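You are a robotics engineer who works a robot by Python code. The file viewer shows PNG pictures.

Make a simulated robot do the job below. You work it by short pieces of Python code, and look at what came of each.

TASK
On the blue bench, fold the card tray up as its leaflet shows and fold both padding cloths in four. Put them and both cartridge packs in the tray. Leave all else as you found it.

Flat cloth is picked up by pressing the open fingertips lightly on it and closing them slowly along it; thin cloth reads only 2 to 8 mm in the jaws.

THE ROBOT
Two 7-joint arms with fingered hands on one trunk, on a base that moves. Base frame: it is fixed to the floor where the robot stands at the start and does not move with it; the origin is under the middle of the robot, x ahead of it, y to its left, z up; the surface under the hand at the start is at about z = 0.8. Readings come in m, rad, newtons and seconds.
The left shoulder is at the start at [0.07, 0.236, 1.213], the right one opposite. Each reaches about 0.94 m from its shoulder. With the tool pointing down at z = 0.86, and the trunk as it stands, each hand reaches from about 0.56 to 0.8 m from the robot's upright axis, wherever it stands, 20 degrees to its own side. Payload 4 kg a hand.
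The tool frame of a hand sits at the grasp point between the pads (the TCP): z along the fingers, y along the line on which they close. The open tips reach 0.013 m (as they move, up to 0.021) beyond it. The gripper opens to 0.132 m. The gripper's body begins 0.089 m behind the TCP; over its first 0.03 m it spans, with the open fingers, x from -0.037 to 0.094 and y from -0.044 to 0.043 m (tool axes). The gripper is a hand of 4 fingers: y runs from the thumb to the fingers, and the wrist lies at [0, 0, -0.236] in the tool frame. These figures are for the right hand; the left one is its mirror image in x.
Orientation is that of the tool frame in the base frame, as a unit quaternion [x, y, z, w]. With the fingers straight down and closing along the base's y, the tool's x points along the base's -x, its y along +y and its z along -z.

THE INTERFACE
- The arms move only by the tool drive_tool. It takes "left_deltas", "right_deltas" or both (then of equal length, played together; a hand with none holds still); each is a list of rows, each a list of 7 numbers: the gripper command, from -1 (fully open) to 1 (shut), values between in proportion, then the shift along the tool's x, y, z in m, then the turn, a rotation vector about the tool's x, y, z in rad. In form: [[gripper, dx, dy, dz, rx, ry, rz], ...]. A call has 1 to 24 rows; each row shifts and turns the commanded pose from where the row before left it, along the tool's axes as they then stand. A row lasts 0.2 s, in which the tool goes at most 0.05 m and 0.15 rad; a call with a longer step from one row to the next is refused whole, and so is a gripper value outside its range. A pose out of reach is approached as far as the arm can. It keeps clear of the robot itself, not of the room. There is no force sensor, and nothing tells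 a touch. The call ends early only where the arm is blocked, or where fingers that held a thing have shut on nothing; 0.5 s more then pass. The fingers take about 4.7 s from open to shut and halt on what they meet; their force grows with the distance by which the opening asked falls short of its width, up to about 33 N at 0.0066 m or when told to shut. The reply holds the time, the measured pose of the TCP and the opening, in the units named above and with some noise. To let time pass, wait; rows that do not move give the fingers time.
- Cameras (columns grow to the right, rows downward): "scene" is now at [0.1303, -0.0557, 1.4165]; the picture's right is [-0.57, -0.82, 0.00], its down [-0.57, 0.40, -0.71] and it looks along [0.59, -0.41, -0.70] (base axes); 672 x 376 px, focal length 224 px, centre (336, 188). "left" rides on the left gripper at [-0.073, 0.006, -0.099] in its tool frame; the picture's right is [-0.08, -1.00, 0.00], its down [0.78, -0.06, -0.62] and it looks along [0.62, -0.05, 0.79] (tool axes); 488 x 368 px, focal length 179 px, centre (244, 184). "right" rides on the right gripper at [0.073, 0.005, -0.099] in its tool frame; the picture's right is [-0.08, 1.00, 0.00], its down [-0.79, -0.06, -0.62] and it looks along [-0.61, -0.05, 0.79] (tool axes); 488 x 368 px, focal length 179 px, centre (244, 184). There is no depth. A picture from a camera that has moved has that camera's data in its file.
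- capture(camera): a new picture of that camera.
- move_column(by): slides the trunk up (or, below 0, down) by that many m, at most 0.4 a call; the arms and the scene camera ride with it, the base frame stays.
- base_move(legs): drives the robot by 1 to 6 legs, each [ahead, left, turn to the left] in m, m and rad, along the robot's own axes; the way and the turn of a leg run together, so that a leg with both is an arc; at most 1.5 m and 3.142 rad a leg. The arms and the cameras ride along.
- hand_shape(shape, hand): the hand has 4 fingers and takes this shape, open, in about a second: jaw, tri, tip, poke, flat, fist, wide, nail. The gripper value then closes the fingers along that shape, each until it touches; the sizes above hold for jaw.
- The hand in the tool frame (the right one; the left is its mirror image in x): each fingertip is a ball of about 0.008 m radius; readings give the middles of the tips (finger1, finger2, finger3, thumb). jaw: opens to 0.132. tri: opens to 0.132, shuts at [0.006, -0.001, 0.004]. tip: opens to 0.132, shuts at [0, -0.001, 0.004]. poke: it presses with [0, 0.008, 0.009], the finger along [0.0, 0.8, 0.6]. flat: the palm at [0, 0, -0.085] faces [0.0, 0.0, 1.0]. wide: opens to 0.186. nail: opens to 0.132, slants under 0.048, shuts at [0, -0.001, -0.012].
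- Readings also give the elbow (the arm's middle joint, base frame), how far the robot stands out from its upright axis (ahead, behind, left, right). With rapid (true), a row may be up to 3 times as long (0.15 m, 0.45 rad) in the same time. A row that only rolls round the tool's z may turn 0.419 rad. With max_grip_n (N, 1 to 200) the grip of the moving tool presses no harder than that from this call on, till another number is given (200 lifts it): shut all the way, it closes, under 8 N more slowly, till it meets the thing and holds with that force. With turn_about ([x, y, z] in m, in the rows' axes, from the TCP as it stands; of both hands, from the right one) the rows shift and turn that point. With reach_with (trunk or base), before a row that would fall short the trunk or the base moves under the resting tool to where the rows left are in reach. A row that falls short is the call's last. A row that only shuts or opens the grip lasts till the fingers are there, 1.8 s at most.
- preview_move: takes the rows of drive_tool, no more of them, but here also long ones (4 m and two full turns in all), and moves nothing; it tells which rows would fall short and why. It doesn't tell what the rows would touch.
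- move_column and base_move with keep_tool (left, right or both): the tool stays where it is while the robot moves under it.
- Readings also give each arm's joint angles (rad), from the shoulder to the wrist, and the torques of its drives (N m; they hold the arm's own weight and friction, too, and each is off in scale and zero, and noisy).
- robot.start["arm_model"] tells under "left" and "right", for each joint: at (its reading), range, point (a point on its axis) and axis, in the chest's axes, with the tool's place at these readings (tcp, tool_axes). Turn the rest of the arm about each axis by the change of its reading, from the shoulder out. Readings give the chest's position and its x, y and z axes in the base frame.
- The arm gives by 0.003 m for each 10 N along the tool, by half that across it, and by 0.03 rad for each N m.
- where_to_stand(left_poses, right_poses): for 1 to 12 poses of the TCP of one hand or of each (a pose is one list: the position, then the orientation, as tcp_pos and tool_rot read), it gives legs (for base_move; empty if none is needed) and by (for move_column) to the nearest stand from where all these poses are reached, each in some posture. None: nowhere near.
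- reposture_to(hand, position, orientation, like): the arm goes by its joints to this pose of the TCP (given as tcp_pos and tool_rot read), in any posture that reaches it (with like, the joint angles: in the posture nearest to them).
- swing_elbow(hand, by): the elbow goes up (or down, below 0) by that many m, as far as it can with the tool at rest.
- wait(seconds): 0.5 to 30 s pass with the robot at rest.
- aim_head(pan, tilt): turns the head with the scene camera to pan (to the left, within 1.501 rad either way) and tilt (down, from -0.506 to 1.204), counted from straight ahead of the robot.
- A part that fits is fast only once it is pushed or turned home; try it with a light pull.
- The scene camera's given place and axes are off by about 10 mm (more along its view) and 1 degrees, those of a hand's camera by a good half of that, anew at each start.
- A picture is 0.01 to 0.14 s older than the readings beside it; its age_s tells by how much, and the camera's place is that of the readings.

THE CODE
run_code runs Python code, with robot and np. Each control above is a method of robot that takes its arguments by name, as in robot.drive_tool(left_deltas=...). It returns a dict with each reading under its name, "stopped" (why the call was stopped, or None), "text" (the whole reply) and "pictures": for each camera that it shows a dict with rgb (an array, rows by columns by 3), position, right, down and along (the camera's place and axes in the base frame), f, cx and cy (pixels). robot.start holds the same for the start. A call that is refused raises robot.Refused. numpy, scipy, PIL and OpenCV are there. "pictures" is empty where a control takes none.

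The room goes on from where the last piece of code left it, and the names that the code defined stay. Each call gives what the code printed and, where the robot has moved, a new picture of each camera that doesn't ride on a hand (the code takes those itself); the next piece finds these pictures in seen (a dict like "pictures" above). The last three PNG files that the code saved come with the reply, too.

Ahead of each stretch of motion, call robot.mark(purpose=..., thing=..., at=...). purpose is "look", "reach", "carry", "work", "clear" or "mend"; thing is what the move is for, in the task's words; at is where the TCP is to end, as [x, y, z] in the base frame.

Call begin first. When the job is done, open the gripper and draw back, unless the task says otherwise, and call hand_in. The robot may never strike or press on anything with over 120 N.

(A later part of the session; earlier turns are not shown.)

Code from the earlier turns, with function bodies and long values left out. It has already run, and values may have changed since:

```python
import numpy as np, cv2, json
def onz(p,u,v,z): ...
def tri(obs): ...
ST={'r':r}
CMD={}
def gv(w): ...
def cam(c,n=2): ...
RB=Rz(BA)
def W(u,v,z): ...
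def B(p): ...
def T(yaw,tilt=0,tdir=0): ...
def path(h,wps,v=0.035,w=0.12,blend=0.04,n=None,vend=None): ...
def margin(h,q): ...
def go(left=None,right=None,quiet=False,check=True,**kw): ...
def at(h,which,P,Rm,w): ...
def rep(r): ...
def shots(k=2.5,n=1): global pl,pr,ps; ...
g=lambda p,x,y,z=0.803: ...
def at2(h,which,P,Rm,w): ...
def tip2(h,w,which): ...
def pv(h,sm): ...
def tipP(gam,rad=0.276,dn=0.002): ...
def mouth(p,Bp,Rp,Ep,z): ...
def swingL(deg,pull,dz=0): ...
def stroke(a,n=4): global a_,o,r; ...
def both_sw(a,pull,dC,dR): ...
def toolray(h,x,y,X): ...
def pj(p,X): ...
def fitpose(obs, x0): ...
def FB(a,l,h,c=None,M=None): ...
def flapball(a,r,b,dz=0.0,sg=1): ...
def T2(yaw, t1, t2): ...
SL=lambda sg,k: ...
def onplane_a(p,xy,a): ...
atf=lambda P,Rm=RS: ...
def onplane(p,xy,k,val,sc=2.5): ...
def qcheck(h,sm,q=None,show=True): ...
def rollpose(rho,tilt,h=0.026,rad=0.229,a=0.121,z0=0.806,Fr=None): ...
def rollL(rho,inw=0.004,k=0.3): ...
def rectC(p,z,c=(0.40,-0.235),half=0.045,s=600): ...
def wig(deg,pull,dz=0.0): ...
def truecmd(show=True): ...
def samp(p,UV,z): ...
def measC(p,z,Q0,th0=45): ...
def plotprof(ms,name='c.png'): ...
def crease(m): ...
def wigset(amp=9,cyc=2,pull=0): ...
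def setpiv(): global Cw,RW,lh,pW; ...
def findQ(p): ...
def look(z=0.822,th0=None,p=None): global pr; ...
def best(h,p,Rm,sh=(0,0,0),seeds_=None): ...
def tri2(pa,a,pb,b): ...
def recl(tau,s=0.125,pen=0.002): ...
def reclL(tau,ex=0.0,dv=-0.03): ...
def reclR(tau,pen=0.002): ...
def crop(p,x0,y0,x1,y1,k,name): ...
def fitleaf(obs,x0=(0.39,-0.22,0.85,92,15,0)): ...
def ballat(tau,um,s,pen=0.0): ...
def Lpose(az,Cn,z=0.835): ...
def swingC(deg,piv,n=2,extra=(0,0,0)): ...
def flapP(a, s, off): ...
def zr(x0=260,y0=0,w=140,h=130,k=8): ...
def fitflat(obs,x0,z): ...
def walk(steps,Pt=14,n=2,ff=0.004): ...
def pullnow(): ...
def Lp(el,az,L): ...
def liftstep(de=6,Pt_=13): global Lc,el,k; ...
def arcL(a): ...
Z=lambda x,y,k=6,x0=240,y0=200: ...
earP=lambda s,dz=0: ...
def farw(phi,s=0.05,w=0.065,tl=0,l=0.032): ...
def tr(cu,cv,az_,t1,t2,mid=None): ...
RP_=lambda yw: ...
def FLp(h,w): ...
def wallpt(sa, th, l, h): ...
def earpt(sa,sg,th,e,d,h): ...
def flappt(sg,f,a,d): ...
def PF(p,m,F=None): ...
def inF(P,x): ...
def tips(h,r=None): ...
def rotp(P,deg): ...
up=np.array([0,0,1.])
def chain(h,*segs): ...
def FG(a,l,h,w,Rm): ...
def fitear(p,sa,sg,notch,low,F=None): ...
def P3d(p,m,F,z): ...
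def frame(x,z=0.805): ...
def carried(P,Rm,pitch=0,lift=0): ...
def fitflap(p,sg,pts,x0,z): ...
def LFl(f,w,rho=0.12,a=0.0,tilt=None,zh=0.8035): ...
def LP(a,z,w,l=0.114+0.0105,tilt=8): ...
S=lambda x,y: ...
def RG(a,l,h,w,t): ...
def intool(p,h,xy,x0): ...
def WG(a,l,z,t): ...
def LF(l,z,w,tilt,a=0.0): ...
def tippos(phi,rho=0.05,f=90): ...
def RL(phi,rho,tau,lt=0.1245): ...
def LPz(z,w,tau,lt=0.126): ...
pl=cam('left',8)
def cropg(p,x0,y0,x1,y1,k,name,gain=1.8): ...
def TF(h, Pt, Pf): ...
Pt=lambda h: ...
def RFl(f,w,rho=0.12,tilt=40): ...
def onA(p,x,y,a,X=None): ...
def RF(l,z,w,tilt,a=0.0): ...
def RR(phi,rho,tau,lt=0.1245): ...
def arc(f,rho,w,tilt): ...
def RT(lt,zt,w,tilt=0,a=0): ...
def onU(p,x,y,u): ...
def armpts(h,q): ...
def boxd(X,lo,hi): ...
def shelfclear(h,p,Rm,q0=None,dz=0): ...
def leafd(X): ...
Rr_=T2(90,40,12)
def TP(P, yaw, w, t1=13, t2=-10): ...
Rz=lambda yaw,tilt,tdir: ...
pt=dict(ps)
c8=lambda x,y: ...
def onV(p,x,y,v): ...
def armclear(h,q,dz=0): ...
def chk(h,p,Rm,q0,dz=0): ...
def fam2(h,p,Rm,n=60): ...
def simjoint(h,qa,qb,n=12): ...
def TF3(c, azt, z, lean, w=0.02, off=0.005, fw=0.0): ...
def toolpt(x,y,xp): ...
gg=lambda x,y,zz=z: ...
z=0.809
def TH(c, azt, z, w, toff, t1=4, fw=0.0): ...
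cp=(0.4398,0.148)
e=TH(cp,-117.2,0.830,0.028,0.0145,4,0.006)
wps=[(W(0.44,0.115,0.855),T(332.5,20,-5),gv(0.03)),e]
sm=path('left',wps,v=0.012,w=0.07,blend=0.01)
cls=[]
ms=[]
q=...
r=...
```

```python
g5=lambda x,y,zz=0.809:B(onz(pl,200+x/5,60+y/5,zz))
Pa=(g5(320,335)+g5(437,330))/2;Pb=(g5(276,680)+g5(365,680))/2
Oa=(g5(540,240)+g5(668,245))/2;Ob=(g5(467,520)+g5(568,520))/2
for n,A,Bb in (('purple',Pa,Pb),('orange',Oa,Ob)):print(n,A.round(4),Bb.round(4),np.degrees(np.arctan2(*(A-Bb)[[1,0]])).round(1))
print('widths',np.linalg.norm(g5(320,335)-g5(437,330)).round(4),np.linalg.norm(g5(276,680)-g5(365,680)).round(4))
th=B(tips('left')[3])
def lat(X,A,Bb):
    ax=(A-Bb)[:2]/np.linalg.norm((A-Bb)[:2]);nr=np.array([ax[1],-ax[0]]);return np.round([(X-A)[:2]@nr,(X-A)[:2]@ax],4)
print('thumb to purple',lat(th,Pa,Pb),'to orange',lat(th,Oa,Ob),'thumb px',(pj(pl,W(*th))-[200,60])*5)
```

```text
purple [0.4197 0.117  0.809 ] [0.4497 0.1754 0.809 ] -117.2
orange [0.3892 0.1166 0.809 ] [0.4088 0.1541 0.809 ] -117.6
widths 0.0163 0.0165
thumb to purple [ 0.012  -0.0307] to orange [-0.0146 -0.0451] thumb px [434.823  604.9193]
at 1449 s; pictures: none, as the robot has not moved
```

```python
ax=(Pa-Pb)[:2]/np.linalg.norm((Pa-Pb)[:2]);cp=Pa[:2]-0.028*ax
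wps=[TH(cp,-117.2,0.8195,0.025,0.0128,1.5),TH(cp,-117.2,0.8125,0.0195,0.0100,1.5)]
sm=chain('left',([wps[0]],dict(n=2)),([wps[1]],dict(n=3)))
r=go(left=sm,quiet=True,max_grip_n=5);rep(r);print([B(x).round(4) for x in tips('left')])
pl=cam('left',2);cropg(pl,200,60,420,260,4,'r.png',1.8)
p,Rm=CMD['left']
r=go(left=[(p,Rm,0.85),(p,Rm,1.0)],quiet=True,max_grip_n=5);rep(r);print([B(x).round(4) for x in tips('left')],r['left_gripper_width'])
pl=cam('left',2);cropg(pl,200,60,420,260,4,'l.png',1.8)
```

```text
l at [0.441  0.1378 0.8169] err [ 0.4  0.1 -0.1] F [-0.6 -0.5  0.5] tip 8.2 | r at [ 0.4    -0.5455  0.9288] err [ 0.3 -0.6 -0.9] F [ 0.1 -0.5  0.4] tip 0.0 |  None
[array([0.4449, 0.1104, 0.8134]), array([0.4567, 0.1291, 0.8129]), array([0.4672, 0.1507, 0.8138]), array([0.4262, 0.1454, 0.8142])]
l at [0.4408 0.1375 0.8173] err [ 0.2 -0.2  0.3] F [-0.8 -0.5  0.6] tip 9.7 | r at [ 0.3999 -0.5455  0.9288] err [ 0.2 -0.6 -0.9] F [-0.2 -0.4  0. ] tip 0.0 |  None
[array([0.4437, 0.1097, 0.8125]), array([0.4548, 0.1303, 0.8137]), array([0.4648, 0.1503, 0.8127]), array([0.4271, 0.1439, 0.8155])] 0.0169
at 1452 s; pictures: scene, r.png, l.png
```

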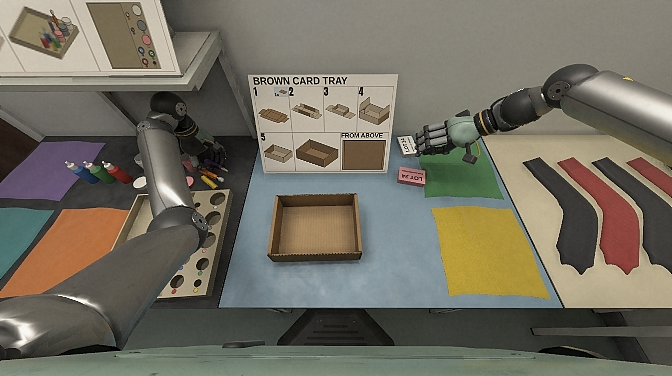

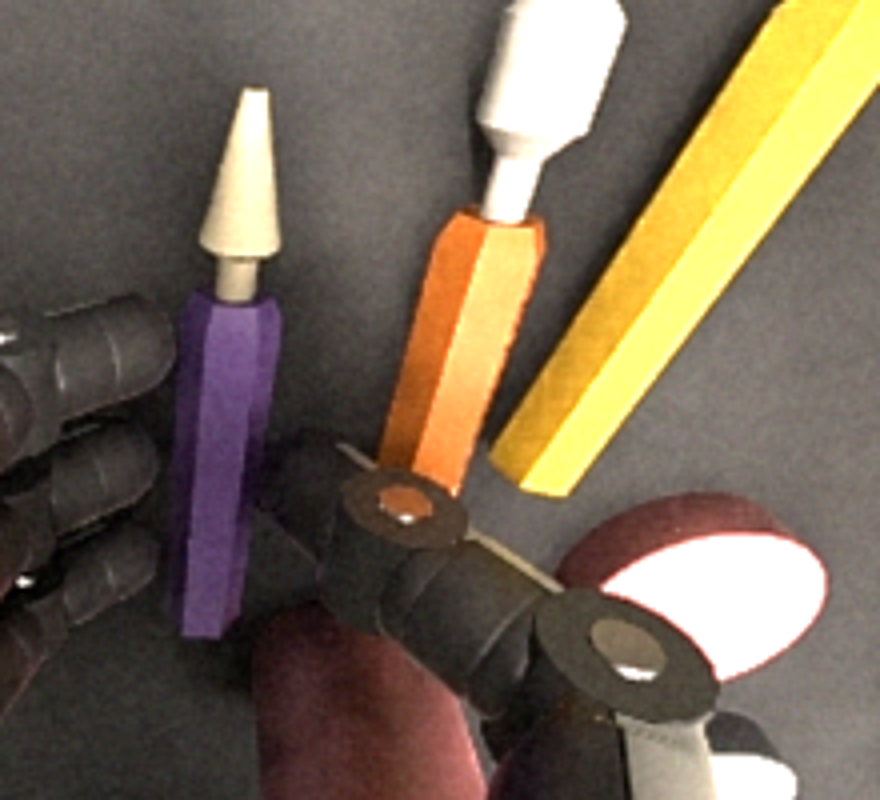

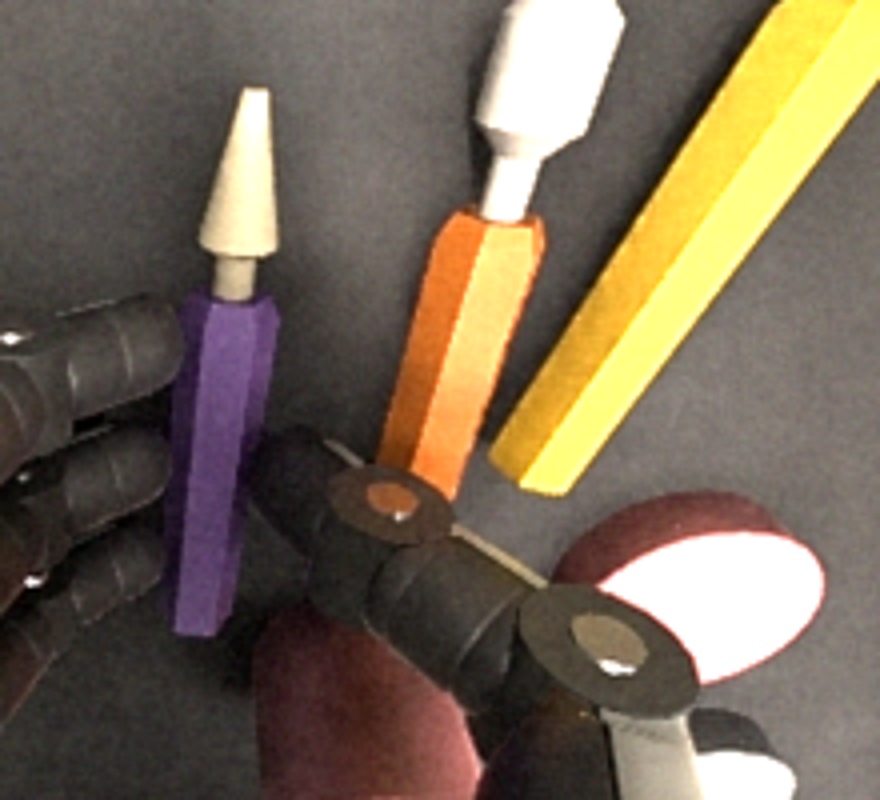

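```python
p,Rm=CMD['left'];z0=p[2]
def Y(yaw,t1=1.5): return T2(yaw,t1,0)
wps=[(p+0.006*up,Rm,1.0),(W(0.449,0.115,z0+0.006),Y(346),1.0),(W(0.452,0.094,z0+0.004),Y(359.5),1.0)]
sm=path('left',wps,v=0.009,w=0.08,blend=0.006);print(len(sm),pv('left',sm))
r=go(left=sm,quiet=True);rep(r);print(r['left_gripper_width'],r['left_joint angles'],armclear('left',np.array(r['left_joint angles']))[0])
pl=cam('left',2);cropg(pl,150,60,460,300,3,'l.png',1.8)
```

```text
9 every row is in reach
l at [0.4523 0.0935 0.8211] err [ 0.3 -0.5  0.1] F [ 0.4  2.3 -1.1] tip 11.2 | r at [ 0.4002 -0.5457  0.9287] err [ 0.4 -0.7 -1. ] F [-0.3 -1.   0.9] tip 0.0 |  None
0.0143 [0.665, 0.117, 0.356, 1.171, -0.476, -1.834, 0.098] 0.046
at 1454 s; pictures: scene, l.png
```

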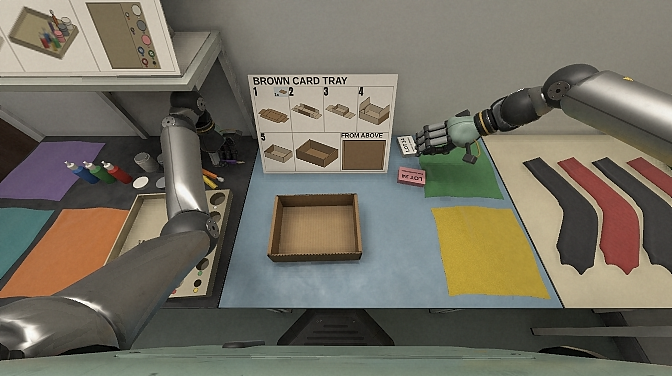

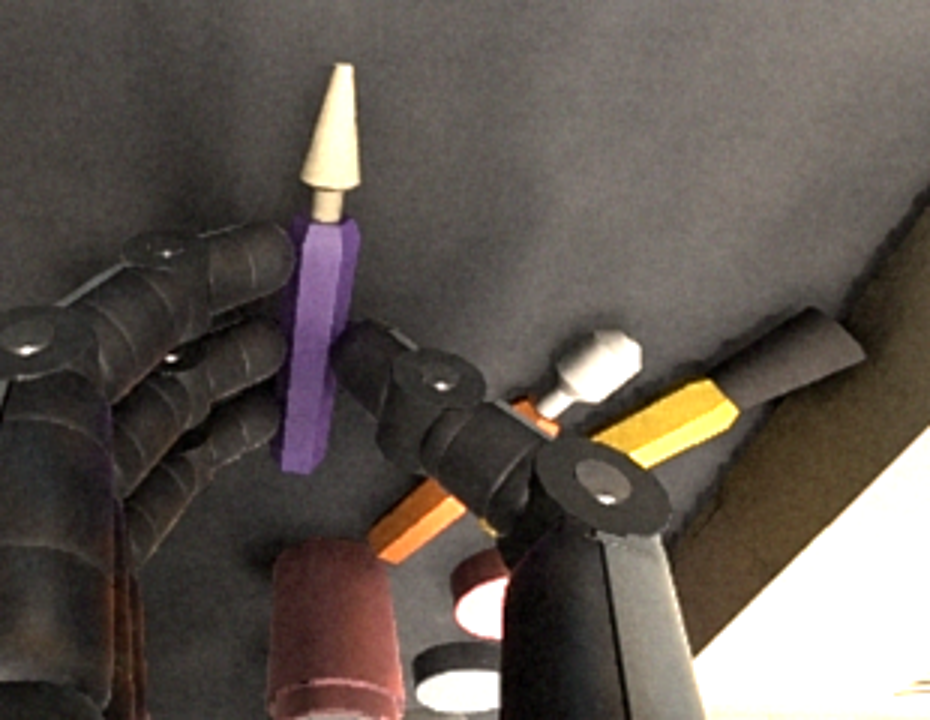

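```python
p,Rm=CMD['left'];pd=p.copy();pd[2]=z0
axo=np.array([np.cos(np.radians(-117.6)),np.sin(np.radians(-117.6))]);co=Oa[:2]-0.046*axo
e=TH(co,-117.6,0.831,0.024,0.0205,1.5)
sm=chain('left',([(pd,Rm,1.0)],dict(n=1)),([(pd,Rm,gv(0.026))],dict(n=1)),([(pd+0.019*up,Rm,gv(0.026)),(e[0]+0.002*up,e[1],e[2]),e],dict(v=0.014,w=0.1,blend=0.004)))
print(len(sm),pv('left',sm))
r=go(left=sm,quiet=True);rep(r);print(r['left_joint angles'],armclear('left',np.array(r['left_joint angles']))[0],[B(x).round(4) for x in tips('left')])
pl=cam('left',2);cropg(pl,120,40,400,300,4,'l.png',1.8)
```

```text
11 every row is in reach
l at [0.4113 0.1568 0.8358] err [ 0.  -0.1  0.2] F [-0.1 -0.4  0.3] tip 2.3 | r at [ 0.4001 -0.5455  0.9288] err [ 0.4 -0.5 -0.9] F [-0.4 -0.4  0.1] tip 0.0 |  None
[0.656, 0.126, 0.6, 1.257, -0.719, -1.941, -0.358] 0.031 [array([0.4189, 0.1277, 0.8308]), array([0.4296, 0.1481, 0.8314]), array([0.4399, 0.1676, 0.8306]), array([0.3913, 0.1674, 0.8313])]
at 1458 s; pictures: scene, l.png
```

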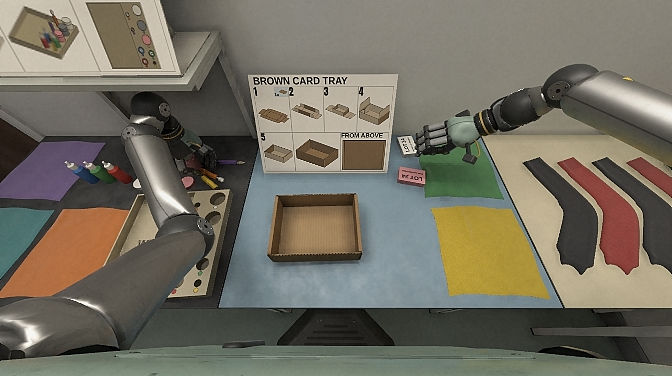

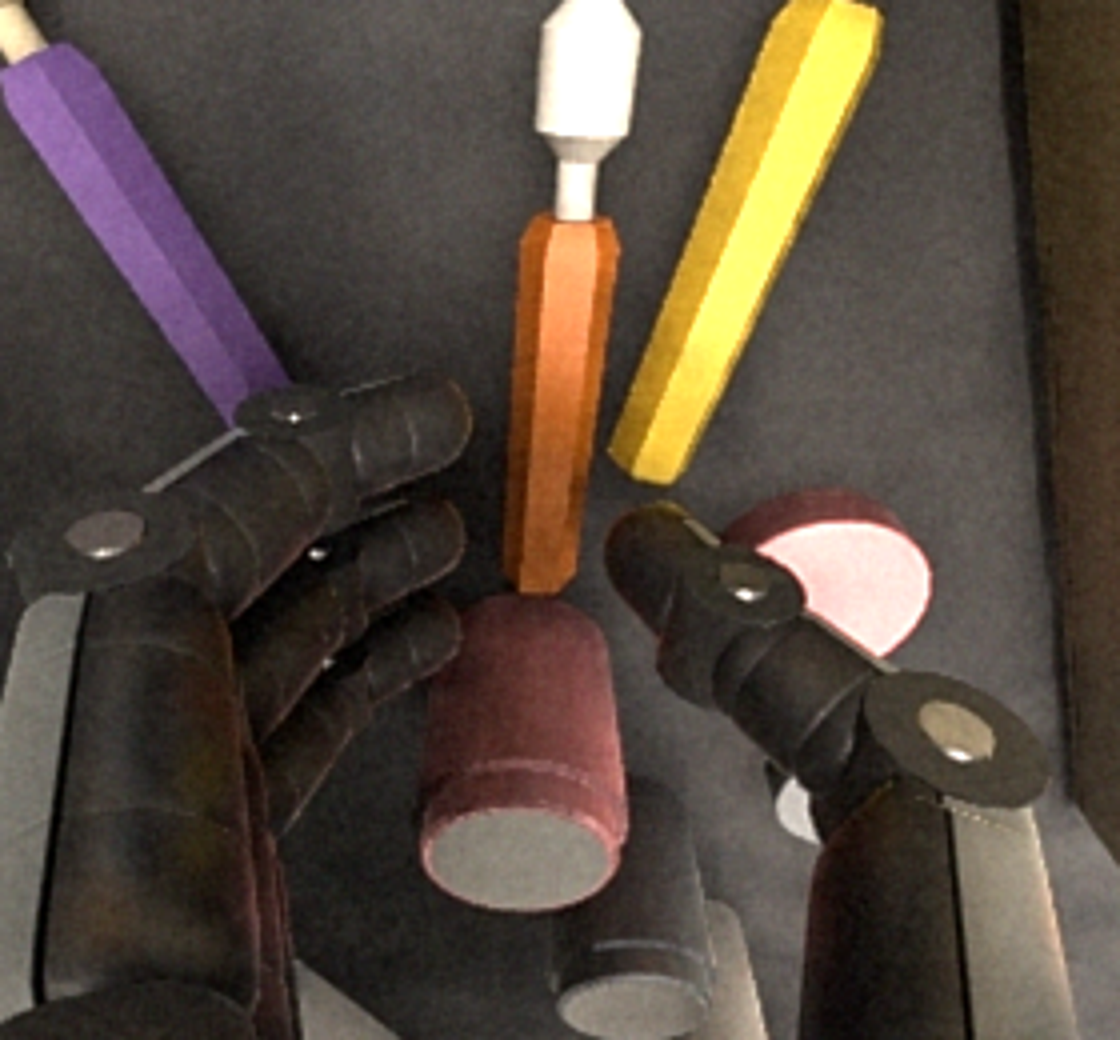

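```python
g4=lambda x,y,zz=0.809:B(onz(pl,120+x/4,40+y/4,zz))
Oa=(g4(519,242)+g4(620,246))/2;Ob=(g4(503,574)+g4(577,578))/2
Yr=(g4(660,483,0.816)+g4(609,452,0.809)+g4(690,470,0.809)*0)/2
print('orange',Oa.round(4),Ob.round(4),np.degrees(np.arctan2(*(Oa-Ob)[[1,0]])).round(1))
yt=g4(655,483,0.816);print('yellow rear top',yt.round(4),lat(yt,Oa,Ob),'yellow front',g4(830,10,0.816).round(4))
jb=g4(535,593,0.802);print('jar foot front',jb.round(4),lat(jb,Oa,Ob))
for t in tips('left'):print(lat(B(t),Oa,Ob))
print('purple',g4(40,62,0.812).round(4),g4(258,400,0.812).round(4))
```

```text
orange [0.3879 0.1165 0.809 ] [0.4183 0.1786 0.809 ] -116.2
yellow rear top [0.3877 0.1609 0.816 ] [ 0.0198 -0.0398] yellow front [0.3471 0.1021 0.816 ]
jar foot front [0.4235 0.188  0.802 ] [-0.0004 -0.0799]
[-0.0229 -0.0237]
[-0.0235 -0.0467]
[-0.0242 -0.0687]
[ 0.0193 -0.0471]
purple [0.4483 0.0627 0.812 ] [0.4502 0.118  0.812 ]
at 1458 s; pictures: none, as the robot has not moved
```

```python
axo=(Oa-Ob)[:2]/np.linalg.norm((Oa-Ob)[:2]);co=Oa[:2]-0.0502*axo
e=TH(co,-116.2,0.8118,0.024,0.0212,3)
sm=path('left',[(e[0]+0.012*up,e[1],e[2]),e],n=4)+[(e[0],e[1],0.85),(e[0],e[1],1.0)]
r=go(left=sm,quiet=True,max_grip_n=5);rep(r);print(r['left_gripper_width'],[B(x).round(4) for x in tips('left')])
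pl=cam('left',2);cropg(pl,120,40,400,300,3,'r.png',1.8)
if 0.012<r['left_gripper_width']<0.02:
    p,Rm=CMD['left'];z0=p[2];b=B(p)
    wps=[(W(b[0]+0.004,b[1]-0.002,z0+0.004),Rm,1.0),(W(0.421,0.148,z0+0.005),Y(345,3),1.0),(W(0.4115,0.116,z0+0.003),Y(359.5,3),1.0)]
    sm=path('left',wps,v=0.008,w=0.08,blend=0.004);print(len(sm),pv('left',sm))
    r=go(left=sm,quiet=True);rep(r);print(r['left_gripper_width'],r['left_joint angles'])
    pl=cam('left',2);cropg(pl,120,40,400,300,3,'l.png',1.8)
```

```text
l at [0.4101 0.162  0.8181] err [0.1 0.4 1.2] F [-1.3 -0.8  4.3] tip 10.1 | r at [ 0.3999 -0.5456  0.9288] err [ 0.2 -0.7 -0.9] F [-0.  -0.1  0.1] tip 0.0 |  None
0.014 [array([0.4128, 0.1355, 0.815 ]), array([0.4218, 0.1565, 0.8142]), array([0.432 , 0.1777, 0.8154]), array([0.3969, 0.1682, 0.814 ])]
10 every row is in reach
l at [0.4118 0.1155 0.8204] err [ 0.3 -0.5  0.5] F [-0.   0.5  1.1] tip 10.1 | r at [ 0.4    -0.5456  0.9288] err [ 0.3 -0.7 -0.9] F [-0.2 -1.2  0.6] tip 0.0 |  None
0.0138 [0.557, 0.082, 0.463, 1.367, -0.494, -1.892, 0.019]
at 1462 s; pictures: scene, r.png, l.png
```

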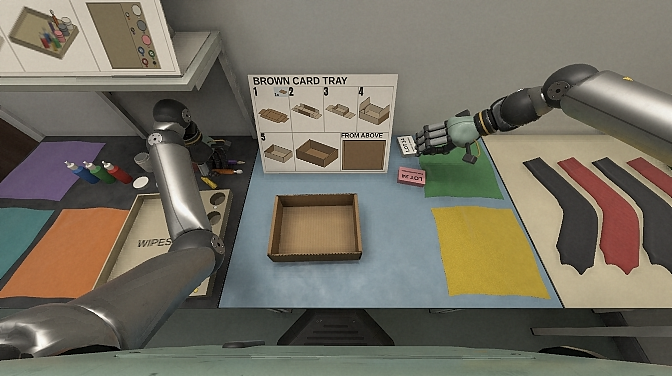

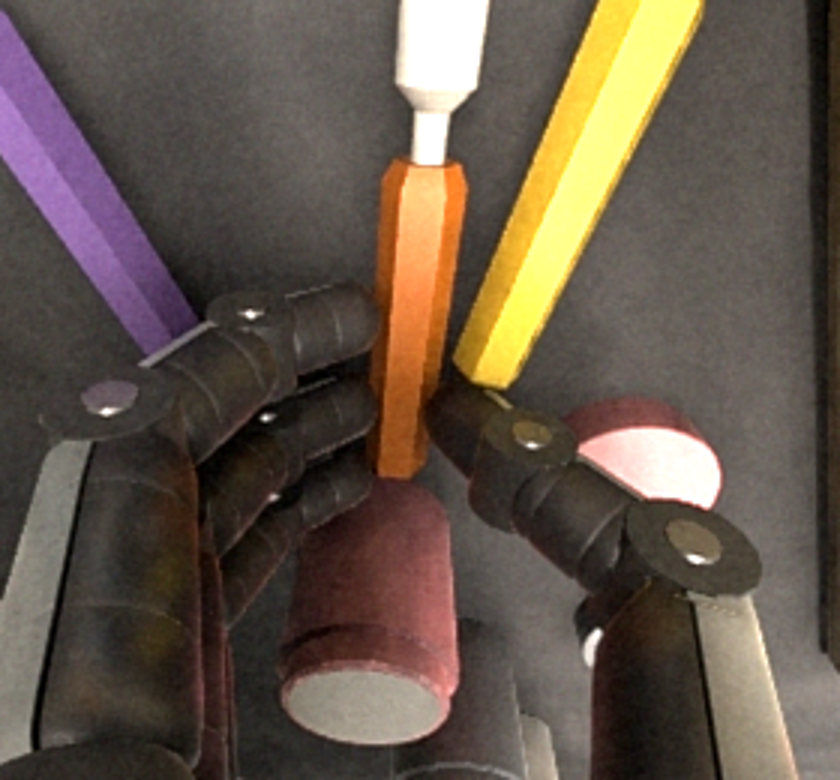

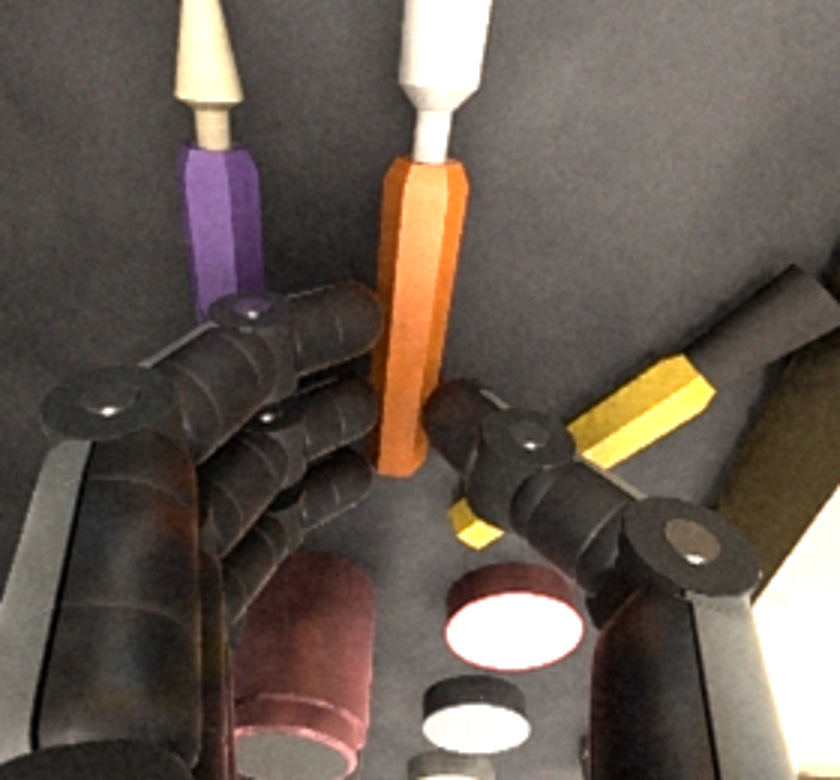

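```python
g3=lambda x,y,zz=0.809:B(onz(pl,120+x/3,40+y/3,zz))
print('yellow',g3(700,372).round(4),g3(474,524).round(4),'head',g3(815,290).round(4),'caddy foot',g3(715,510,0.802).round(4),g3(800,340,0.802).round(4),'rim',g3(757,597,0.831).round(4),g3(838,480,0.831).round(4))
Ya=np.array([0.3474,0.1035]);azy=-125.0;axy=np.array([np.cos(np.radians(azy)),np.sin(np.radians(azy))]);cy=Ya-0.028*axy
for dz,t1 in ((0,3),(0,7),(-0.05,2),(-0.08,2)):
    q=np.array(ST['r']['left_joint angles'])
    for tg in (TH(cy,azy,0.831,0.022,0.02,t1),TH(cy,azy,0.812,0.022,0.02,t1),(W(0.376,0.094,0.818),Y(360,t1)),(W(0.376,0.094,0.84),Y(360,t1))):
        q,cl,P,er=chk('left',tg[0],tg[1],q,dz);print(dz,t1,q.round(2),cl,round(er,4),round(margin('left',q),2))
```

```text
yellow [0.3435 0.1013 0.809 ] [0.386  0.1581 0.809 ] head [0.3291 0.0803 0.809 ] caddy foot [0.3154 0.1508 0.802 ] [0.3205 0.0948 0.802 ] rim [0.3165 0.1525 0.831 ] [0.3195 0.1119 0.831 ]
0 3 [ 0.42  0.12  0.36  1.58  0.   -1.98 -0.99] 0.034 0.0028 0.03
0 3 [ 0.41  0.12  0.36  1.55  0.   -1.94 -0.99] 0.051 0.0 0.07
0 3 [ 0.4   0.16  0.17  1.56  0.25 -1.93 -0.45] 0.05 0.0 0.08
0 3 [ 0.42  0.11  0.27  1.59  0.   -1.98 -0.29] 0.029 0.0009 0.03
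0 7 [ 0.47  0.    0.59  1.6  -0.36 -1.98 -0.82] 0.035 0.0002 0.03
0 7 [ 0.45  0.01  0.59  1.57 -0.36 -1.93 -0.82] 0.053 0.0 0.08
0 7 [ 0.37  0.05  0.35  1.62 -0.12 -1.88 -0.23] 0.052 0.0001 0.13
0 7 [ 0.4   0.06  0.35  1.65 -0.12 -1.93 -0.24] 0.031 0.0 0.07
-0.05 2 [ 0.49  0.02  0.64  1.42 -0.77 -1.91 -0.46] 0.032 0.0 0.09
-0.05 2 [ 0.47  0.05  0.61  1.38 -0.77 -1.86 -0.44] 0.051 0.0 0.15
-0.05 2 [ 0.42  0.05  0.44  1.43 -0.5  -1.83  0.06] 0.05 0.0 0.18
-0.05 2 [ 0.44  0.03  0.45  1.47 -0.5  -1.89  0.05] 0.028 0.0 0.12
-0.08 2 [ 0.46  0.06  0.6   1.35 -0.77 -1.82 -0.43] 0.032 0.0 0.19
-0.08 2 [ 0.44  0.09  0.57  1.31 -0.77 -1.76 -0.41] 0.051 0.0 0.25
-0.08 2 [ 0.39  0.07  0.4   1.36 -0.47 -1.74  0.06] 0.05 0.0 0.27
-0.08 2 [ 0.41  0.06  0.42  1.41 -0.47 -1.8   0.05] 0.028 0.0 0.21
at 1462 s; pictures: none, as the robot has not moved
```

```python
p,Rm=CMD['left'];pd=p.copy();pd[2]=z0+0.0005
Ya=np.array([0.3445,0.1018]);azy=-126.3;axy=np.array([np.cos(np.radians(azy)),np.sin(np.radians(azy))]);cy=Ya-0.028*axy
e=TH(cy,azy,0.8285,0.022,0.020,9)
sm=chain('left',([(pd,Rm,1.0)],dict(n=1)),([(pd,Rm,gv(0.022))],dict(n=1)),([(pd+0.018*up,Y(359.5,5),gv(0.022)),(e[0]+0.002*up,e[1],e[2]),e],dict(v=0.014,w=0.1,blend=0.004)))
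print(len(sm),pv('left',sm))
r=go(left=sm,quiet=True);rep(r);print(r['left_joint angles'],armclear('left',np.array(r['left_joint angles']))[0],[B(x).round(4) for x in tips('left')])
pl=cam('left',2);cropg(pl,120,40,400,300,4,'l.png',1.8)
```

```text
12 every row is in reach
l at [0.361  0.1245 0.8356] err [ 0.2 -0.1 -0.1] F [-0.7  0.9  3.9] tip 4.7 | r at [ 0.3999 -0.5456  0.9287] err [ 0.2 -0.7 -1. ] F [ 0.4  0.  -0.1] tip 0.0 |  None
[0.56, -0.091, 0.819, 1.593, -0.77, -2.014, -0.639] 0.041 [array([0.3622, 0.0954, 0.8328]), array([0.3768, 0.1134, 0.8337]), array([0.3894, 0.1324, 0.8332]), array([0.3442, 0.1372, 0.8291])]
at 1466 s; pictures: scene, l.png
```

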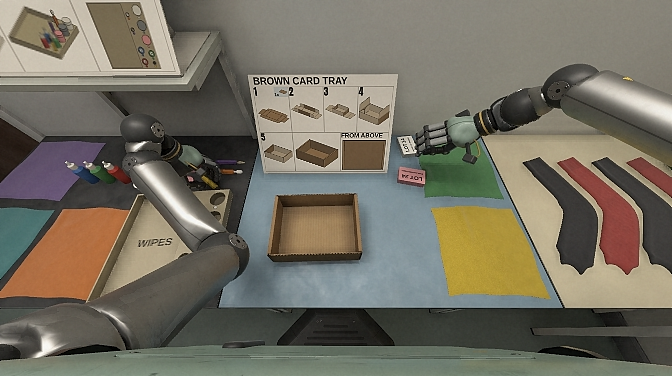

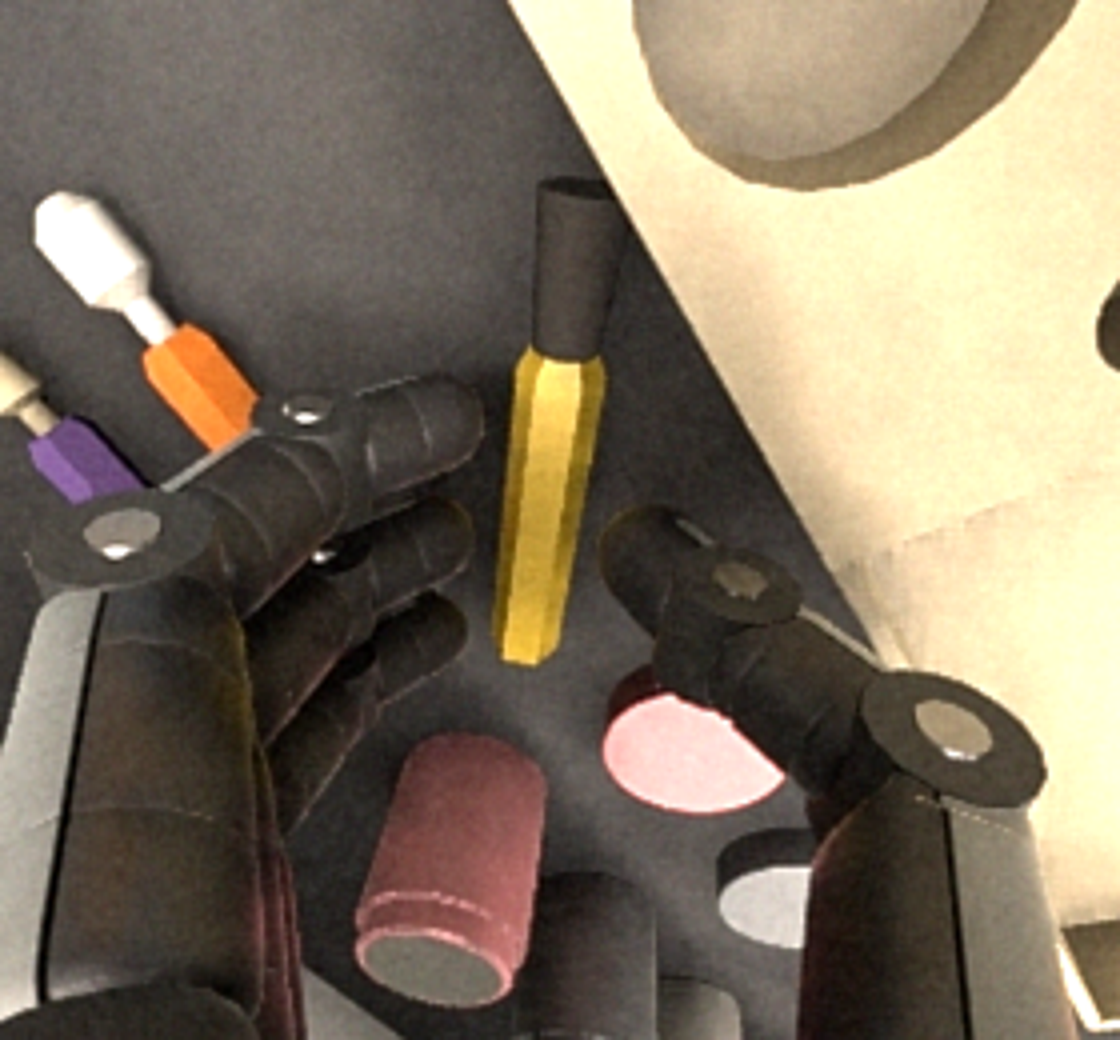

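```python
Ya3=(g4(515,372)+g4(606,376))/2;Yb3=(g4(492,640)+g4(560,645))/2
azy=np.degrees(np.arctan2(*(Ya3-Yb3)[[1,0]]));print(Ya3.round(4),Yb3.round(4),azy,[lat(B(t),Ya3,Yb3) for t in tips('left')])
axy=(Ya3-Yb3)[:2]/np.linalg.norm((Ya3-Yb3)[:2]);cy=Ya3[:2]-0.027*axy
e=TH(cy,azy,0.8118,0.022,0.020,7)
sm=path('left',[(e[0]+0.012*up,T2(azy+90,8.5,0),e[2]),e],n=4)+[(e[0],e[1],0.85),(e[0],e[1],1.0)]
print(pv('left',sm))
r=go(left=sm,quiet=True,max_grip_n=5);rep(r);print(r['left_gripper_width'],[B(x).round(4) for x in tips('left')])
pl=cam('left',2);cropg(pl,120,40,400,300,3,'r.png',1.8)
if 0.011<r['left_gripper_width']<0.02:
    p,Rm=CMD['left'];z0=p[2];b=B(p)
    wps=[(W(b[0]+0.003,b[1]-0.001,z0+0.003),Rm,1.0),(W(0.369,0.112,z0+0.004),Y(344,7),1.0),(W(0.3745,0.094,z0+0.003),Y(360,7),1.0)]
    sm=path('left',wps,v=0.008,w=0.08,blend=0.004);print(len(sm),pv('left',sm))
    r=go(left=sm,quiet=True);rep(r);print(r['left_gripper_width'],r['left_joint angles'])
    pl=cam('left',2);cropg(pl,120,40,400,300,3,'l.png',1.8)
```

```text
[0.3466 0.1045 0.809 ] [0.387  0.1586 0.809 ] -126.82195257834955 [array([-0.018 , -0.0021]), array([-0.0189, -0.0253]), array([-0.0176, -0.048 ]), array([ 0.0215, -0.0248])]
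every row is in reach
l at [0.363  0.1261 0.8186] err [ 0.3 -0.2  0.3] F [-0.5  2.1  4.6] tip 9.9 | r at [ 0.4    -0.5457  0.9288] err [ 0.2 -0.8 -0.9] F [ 0.5  0.1 -0.5] tip 0.0 |  None
0.0146 [array([0.3596, 0.0999, 0.8153]), array([0.3731, 0.1183, 0.815 ]), array([0.387 , 0.1364, 0.8153]), array([0.3509, 0.1352, 0.8146])]
11 every row is in reach
l at [0.3749 0.0933 0.8225] err [ 0.4 -0.7  1.2] F [-0.6  0.8  6.5] tip 12.4 | r at [ 0.4    -0.5458  0.9287] err [ 0.2 -0.9 -1. ] F [ 0.1 -0.8  0.8] tip 0.0 |  None
0.0091 [0.428, -0.024, 0.515, 1.616, -0.522, -1.915, 0.003]
at 1471 s; pictures: scene, r.png, l.png
```

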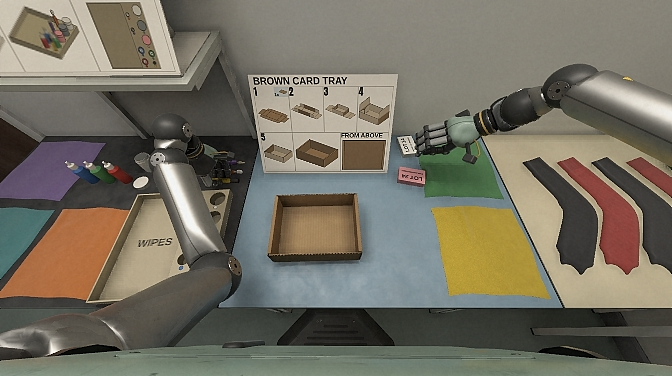

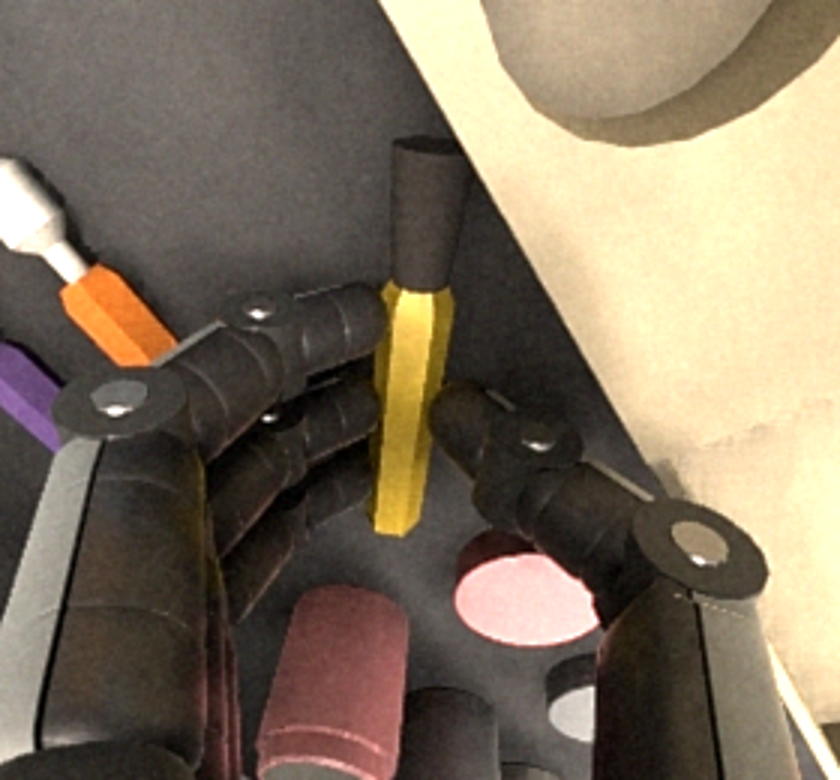

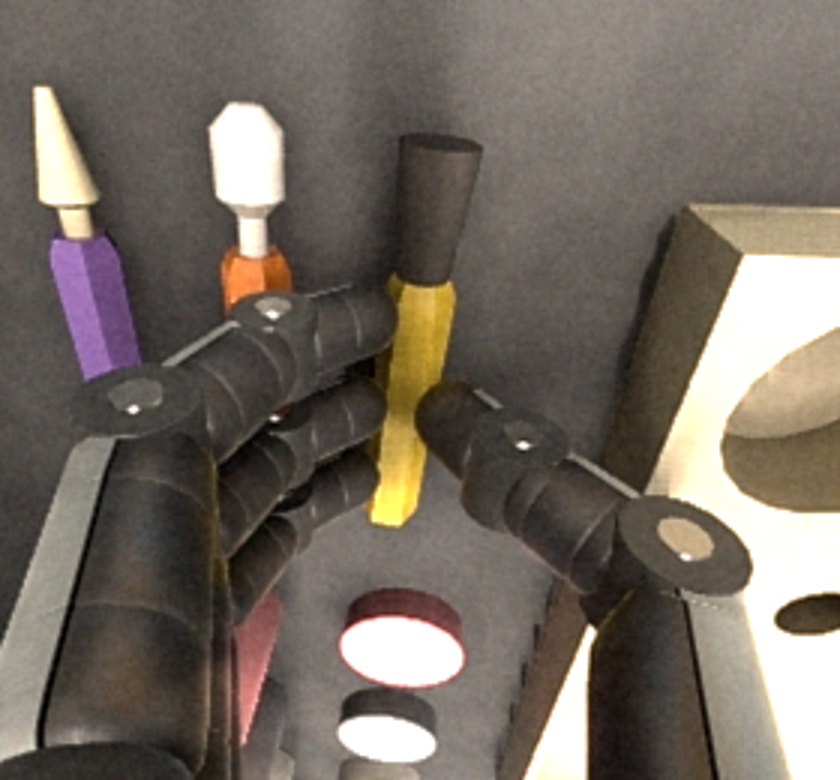

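```python
p,Rm=CMD['left'];pd=p.copy();pd[2]=z0+0.002
robot.mark(purpose='clear',thing='small tools on the black table',at=list(map(float,W(0.35,0.06,0.875))))
sm=chain('left',([(pd,Rm,gv(0.022))],dict(n=1)),([(pd+0.018*up,Y(360,10),gv(0.024)),(W(0.37,0.075,0.865),T(360,28,8),gv(0.035))],dict(v=0.014,w=0.1,blend=0.004)))
print(len(sm),pv('left',sm))
r=go(left=sm,quiet=True);rep(r);print(r['left_joint angles'])
pl=cam('left',2);cropg(pl,0,0,488,368,2,'l.png',1.5)
ps=cam('scene',3);cropg(ps,130,290,672,376,2,'s.png',2.5);cropg(ps,150,120,270,210,8,'r.png',1.4)
```

```text
8 every row is in reach
l at [0.3702 0.0755 0.8648] err [ 0.2  0.5 -0.2] F [-2.7  2.4  7.3] tip 4.5 | r at [ 0.4    -0.5458  0.9287] err [ 0.2 -0.9 -1. ] F [-0.2 -0.1  0.2] tip 0.0 |  None
[0.239, -0.143, 0.529, 1.977, -0.564, -1.672, -0.003]
at 1473 s; pictures: scene, l.png, s.png, r.png
```

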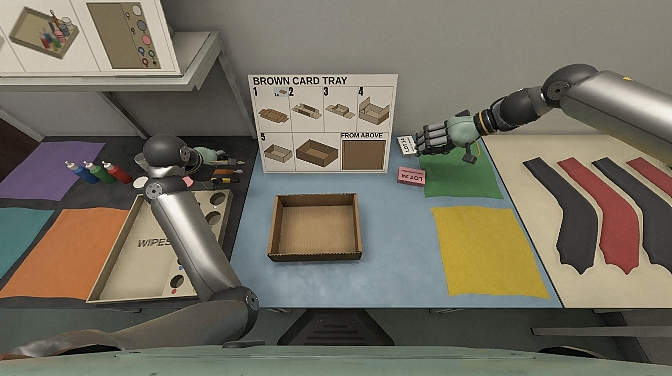

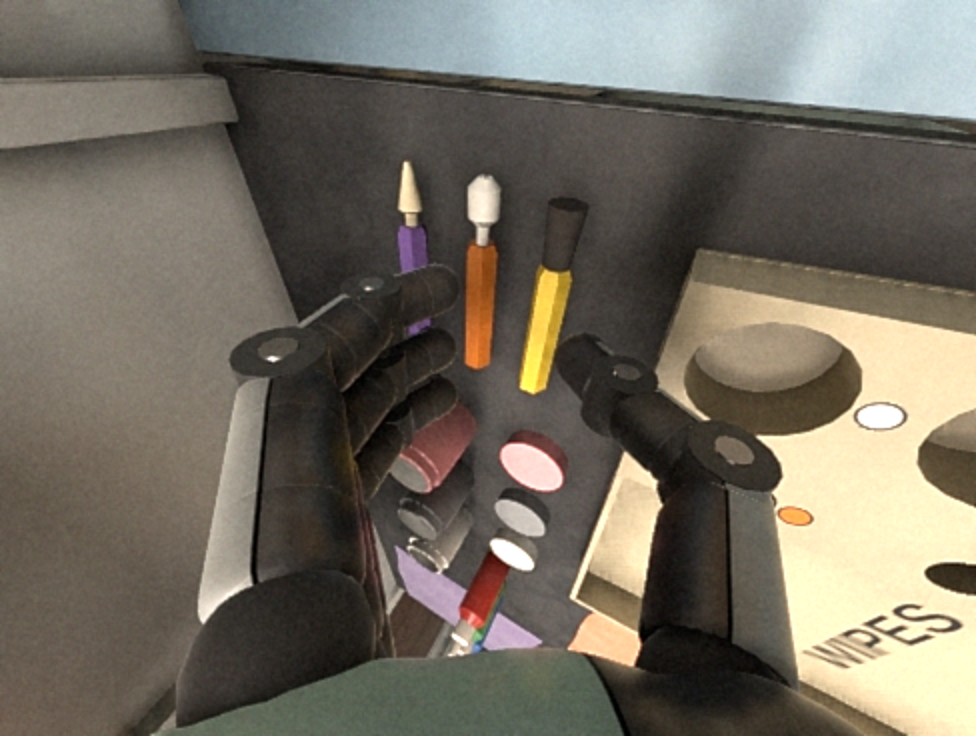

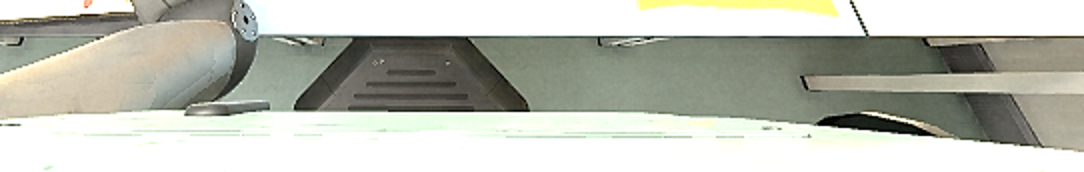

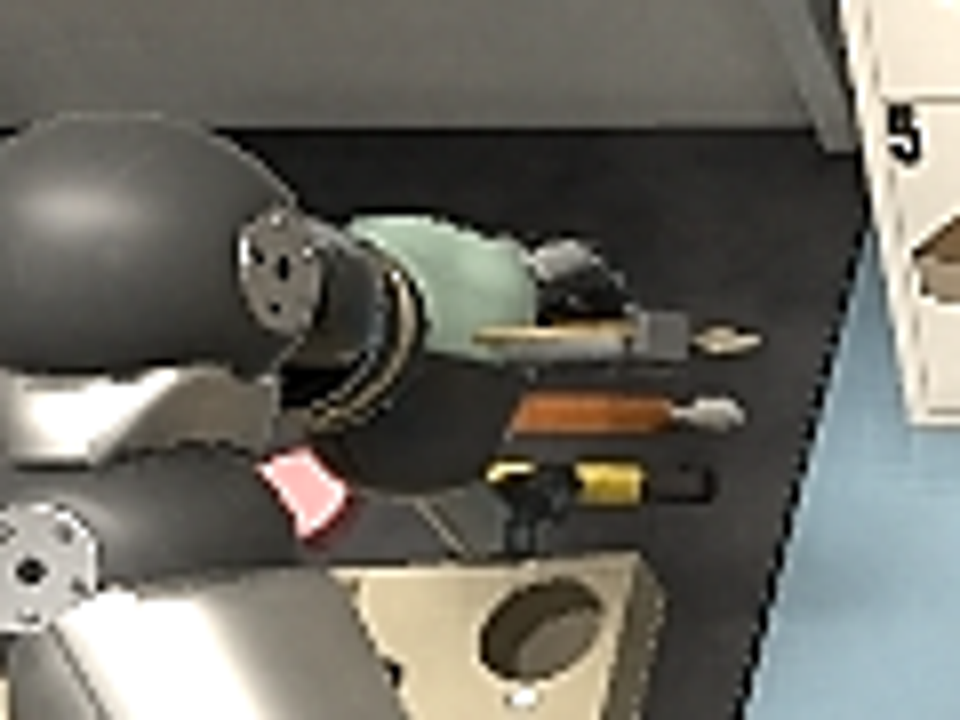

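```python
cropg(ps,400,295,672,365,5,'s.png',2.0)
for n,a,b in (('right thing',(430,312.5),(389,318)),('bar end',(533,331),(509,327)),('left thing',(292,312),(297,317.5))):
    X,res=tri([(ps,*a),(pt,*b)]);print(n,B(X).round(3),np.round(res,1))
for z in (0,0.1,0.2,0.3):print(z,'base',B(onz(ps,277,342,z)).round(3),B(onz(ps,394,342,z)).round(3),B(onz(ps,308,309,z)).round(3),B(onz(ps,364,309,z)).round(3),'bar',B(onz(ps,533,331,z)).round(3),'strip',B(onz(ps,600,315,z)).round(3),B(onz(ps,630,355,z)).round(3))
r=ST['r'];print(r['stands out'],r['robot x, y, heading'],B(np.array([r['robot x, y, heading'][0],r['robot x, y, heading'][1],0])),np.degrees(np.arctan2(RB[1,0],RB[0,0])))
print([ (k,B(globals()[k]['position']).round(2)) for k in ('S0b','cS','cS1','cS0','cSb','S2','S3','rS3','S5','S6','S7','S30','S41','pA') if 'position' in globals()[k]])
```

```text
right thing [-0.032 -0.385  1.161] [[-0.8 -2.6]
 [ 0.3  1.5]]
bar end [-0.029 -1.452 -0.157] [[-0.5 -2.3]
 [ 0.3  2. ]]
left thing [ 0.017 -0.095  0.341] [[-1.2  1.4]
 [ 1.  -1.2]]
0 base [-0.092  0.025  0.   ] [-0.091 -0.587  0.   ] [ 0.061 -0.127  0.   ] [ 0.061 -0.441  0.   ] bar [-0.042 -1.334  0.   ] strip [ 0.033 -1.736  0.   ] [-0.144 -1.775  0.   ]
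0.1 base [-0.089  0.003  0.1  ] [-0.088 -0.566  0.1  ] [ 0.053 -0.139  0.1  ] [ 0.053 -0.43   0.1  ] bar [-0.043 -1.26   0.1  ] strip [ 0.027 -1.634  0.1  ] [-0.138 -1.671  0.1  ]
0.2 base [-0.086 -0.02   0.2  ] [-0.086 -0.545  0.2  ] [ 0.045 -0.15   0.2  ] [ 0.045 -0.42   0.2  ] bar [-0.043 -1.187  0.2  ] strip [ 0.021 -1.533  0.2  ] [-0.131 -1.566  0.2  ]
0.3 base [-0.083 -0.042  0.3  ] [-0.083 -0.525  0.3  ] [ 0.037 -0.162  0.3  ] [ 0.037 -0.409  0.3  ] bar [-0.044 -1.114  0.3  ] strip [ 0.015 -1.431  0.3  ] [-0.125 -1.462  0.3  ]
[0.63, 0.29, 0.39, 0.6] [-0.0128, -0.0435, -0.167] [-0.1993 -0.2873  0.    ] -9.33921206063242
[('S0b', array([-0.06, -0.28,  1.42])), ('cS', array([-0.04, -0.29,  1.41])), ('cS1', array([-0.06, -0.24,  1.38])), ('cS0', array([-0.04, -0.29,  1.41])), ('cSb', array([-0.04, -0.29,  1.41])), ('S2', array([-0.21, -0.29,  1.56])), ('S3', array([-0.21, -0.29,  1.56])), ('rS3', array([-0.22, -0.29,  1.57])), ('S5', array([-0.21, -0.29,  1.56])), ('S6', array([-0.21, -0.29,  1.56])), ('S7', array([-0.21, -0.29,  1.56])), ('S30', array([-0.14, -0.29,  1.63])), ('S41', array([-0.06, -0.29,  1.63])), ('pA', array([ 0.3 , -0.31,  0.93]))]
at 1473 s; pictures: s.png
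```

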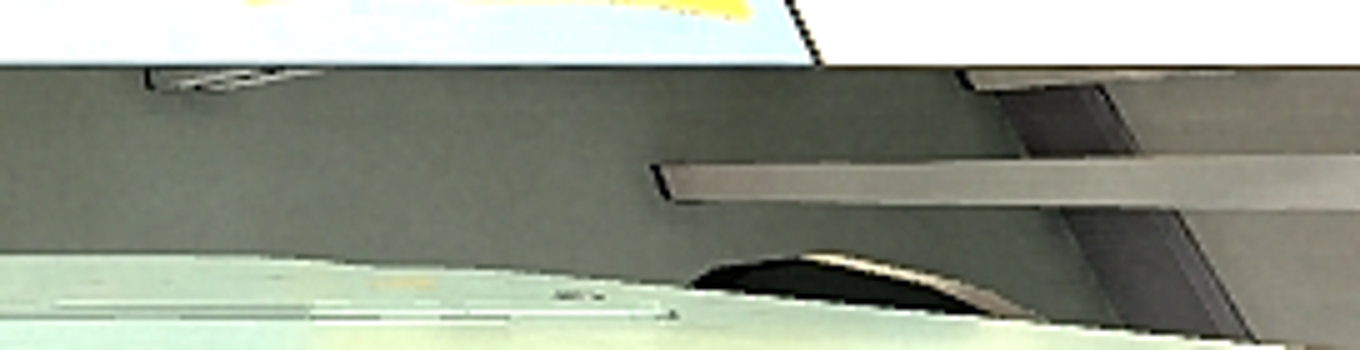

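```python
pr=cam('right',2)
print('leaflet front corners',g(pr,570,236,0.801).round(3),g(pr,951,105,0.801).round(3),'rear right',g(pr,586,477,0.801).round(3))
print('scene',B(onz(ps,264.3,173.3,0.801)).round(3),B(onz(ps,387.5,173,0.801)).round(3))
print('pink',[g(pr,*xy,0.822).round(3)[:2] for xy in ((261,161),(526,172),(522,308),(314,340))])
wps=[(W(0.455,-0.535,0.895),Rr_,gv(0.02)),(W(0.468,-0.512,0.877),Rr_,gv(0.02))]
sm=chain('right',(wps,dict(v=0.02,blend=0.01)),([(W(0.452,-0.472,0.877),Rr_,gv(0.02))],dict(v=0.008)))
print(len(sm),pv('right',sm))
```

```text
leaflet front corners [ 0.408 -0.462  0.801] [ 0.425 -0.017  0.801] rear right [ 0.6   -0.469  0.801]
scene [ 0.411 -0.04   0.801] [ 0.411 -0.465  0.801]
pink [array([ 0.347, -0.577]), array([ 0.368, -0.494]), array([ 0.42 , -0.507]), array([ 0.398, -0.59 ])]
15 every row is in reach
at 1473 s; pictures: scene
```

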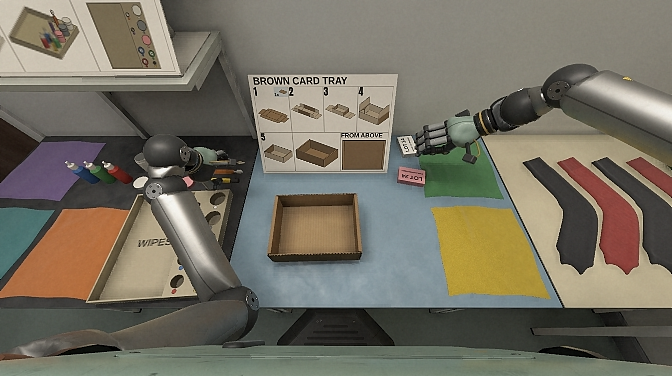

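```python
wps=[(W(0.458,-0.53,0.895),Rr_,gv(0.02)),(W(0.471,-0.503,0.877),Rr_,gv(0.02))]
sm=chain('right',(wps,dict(v=0.02,blend=0.01)),([(W(0.468,-0.492,0.877),Rr_,gv(0.02)),(W(0.447,-0.466,0.877),Rr_,gv(0.02))],dict(v=0.008,blend=0.004)))
robot.mark(purpose='mend',thing='leaflet (put back)',at=list(map(float,W(0.42,-0.435,0.877))))
r=go(right=sm,quiet=True);rep(r)
shots(n=2);ps=cam('scene',3);crop(ps,200,50,480,220,4,'s.png')
```

```text
l at [0.3703 0.0758 0.8647] err [ 0.3  0.8 -0.3] F [-2.2  2.8  7.2] tip 4.5 | r at [ 0.4471 -0.4668  0.8765] err [ 0.1 -0.8 -0.5] F [ 0.9  0.7 -3.2] tip 0.0 |  None
at 1478 s; pictures: scene, r.png, l.png, s.png
```

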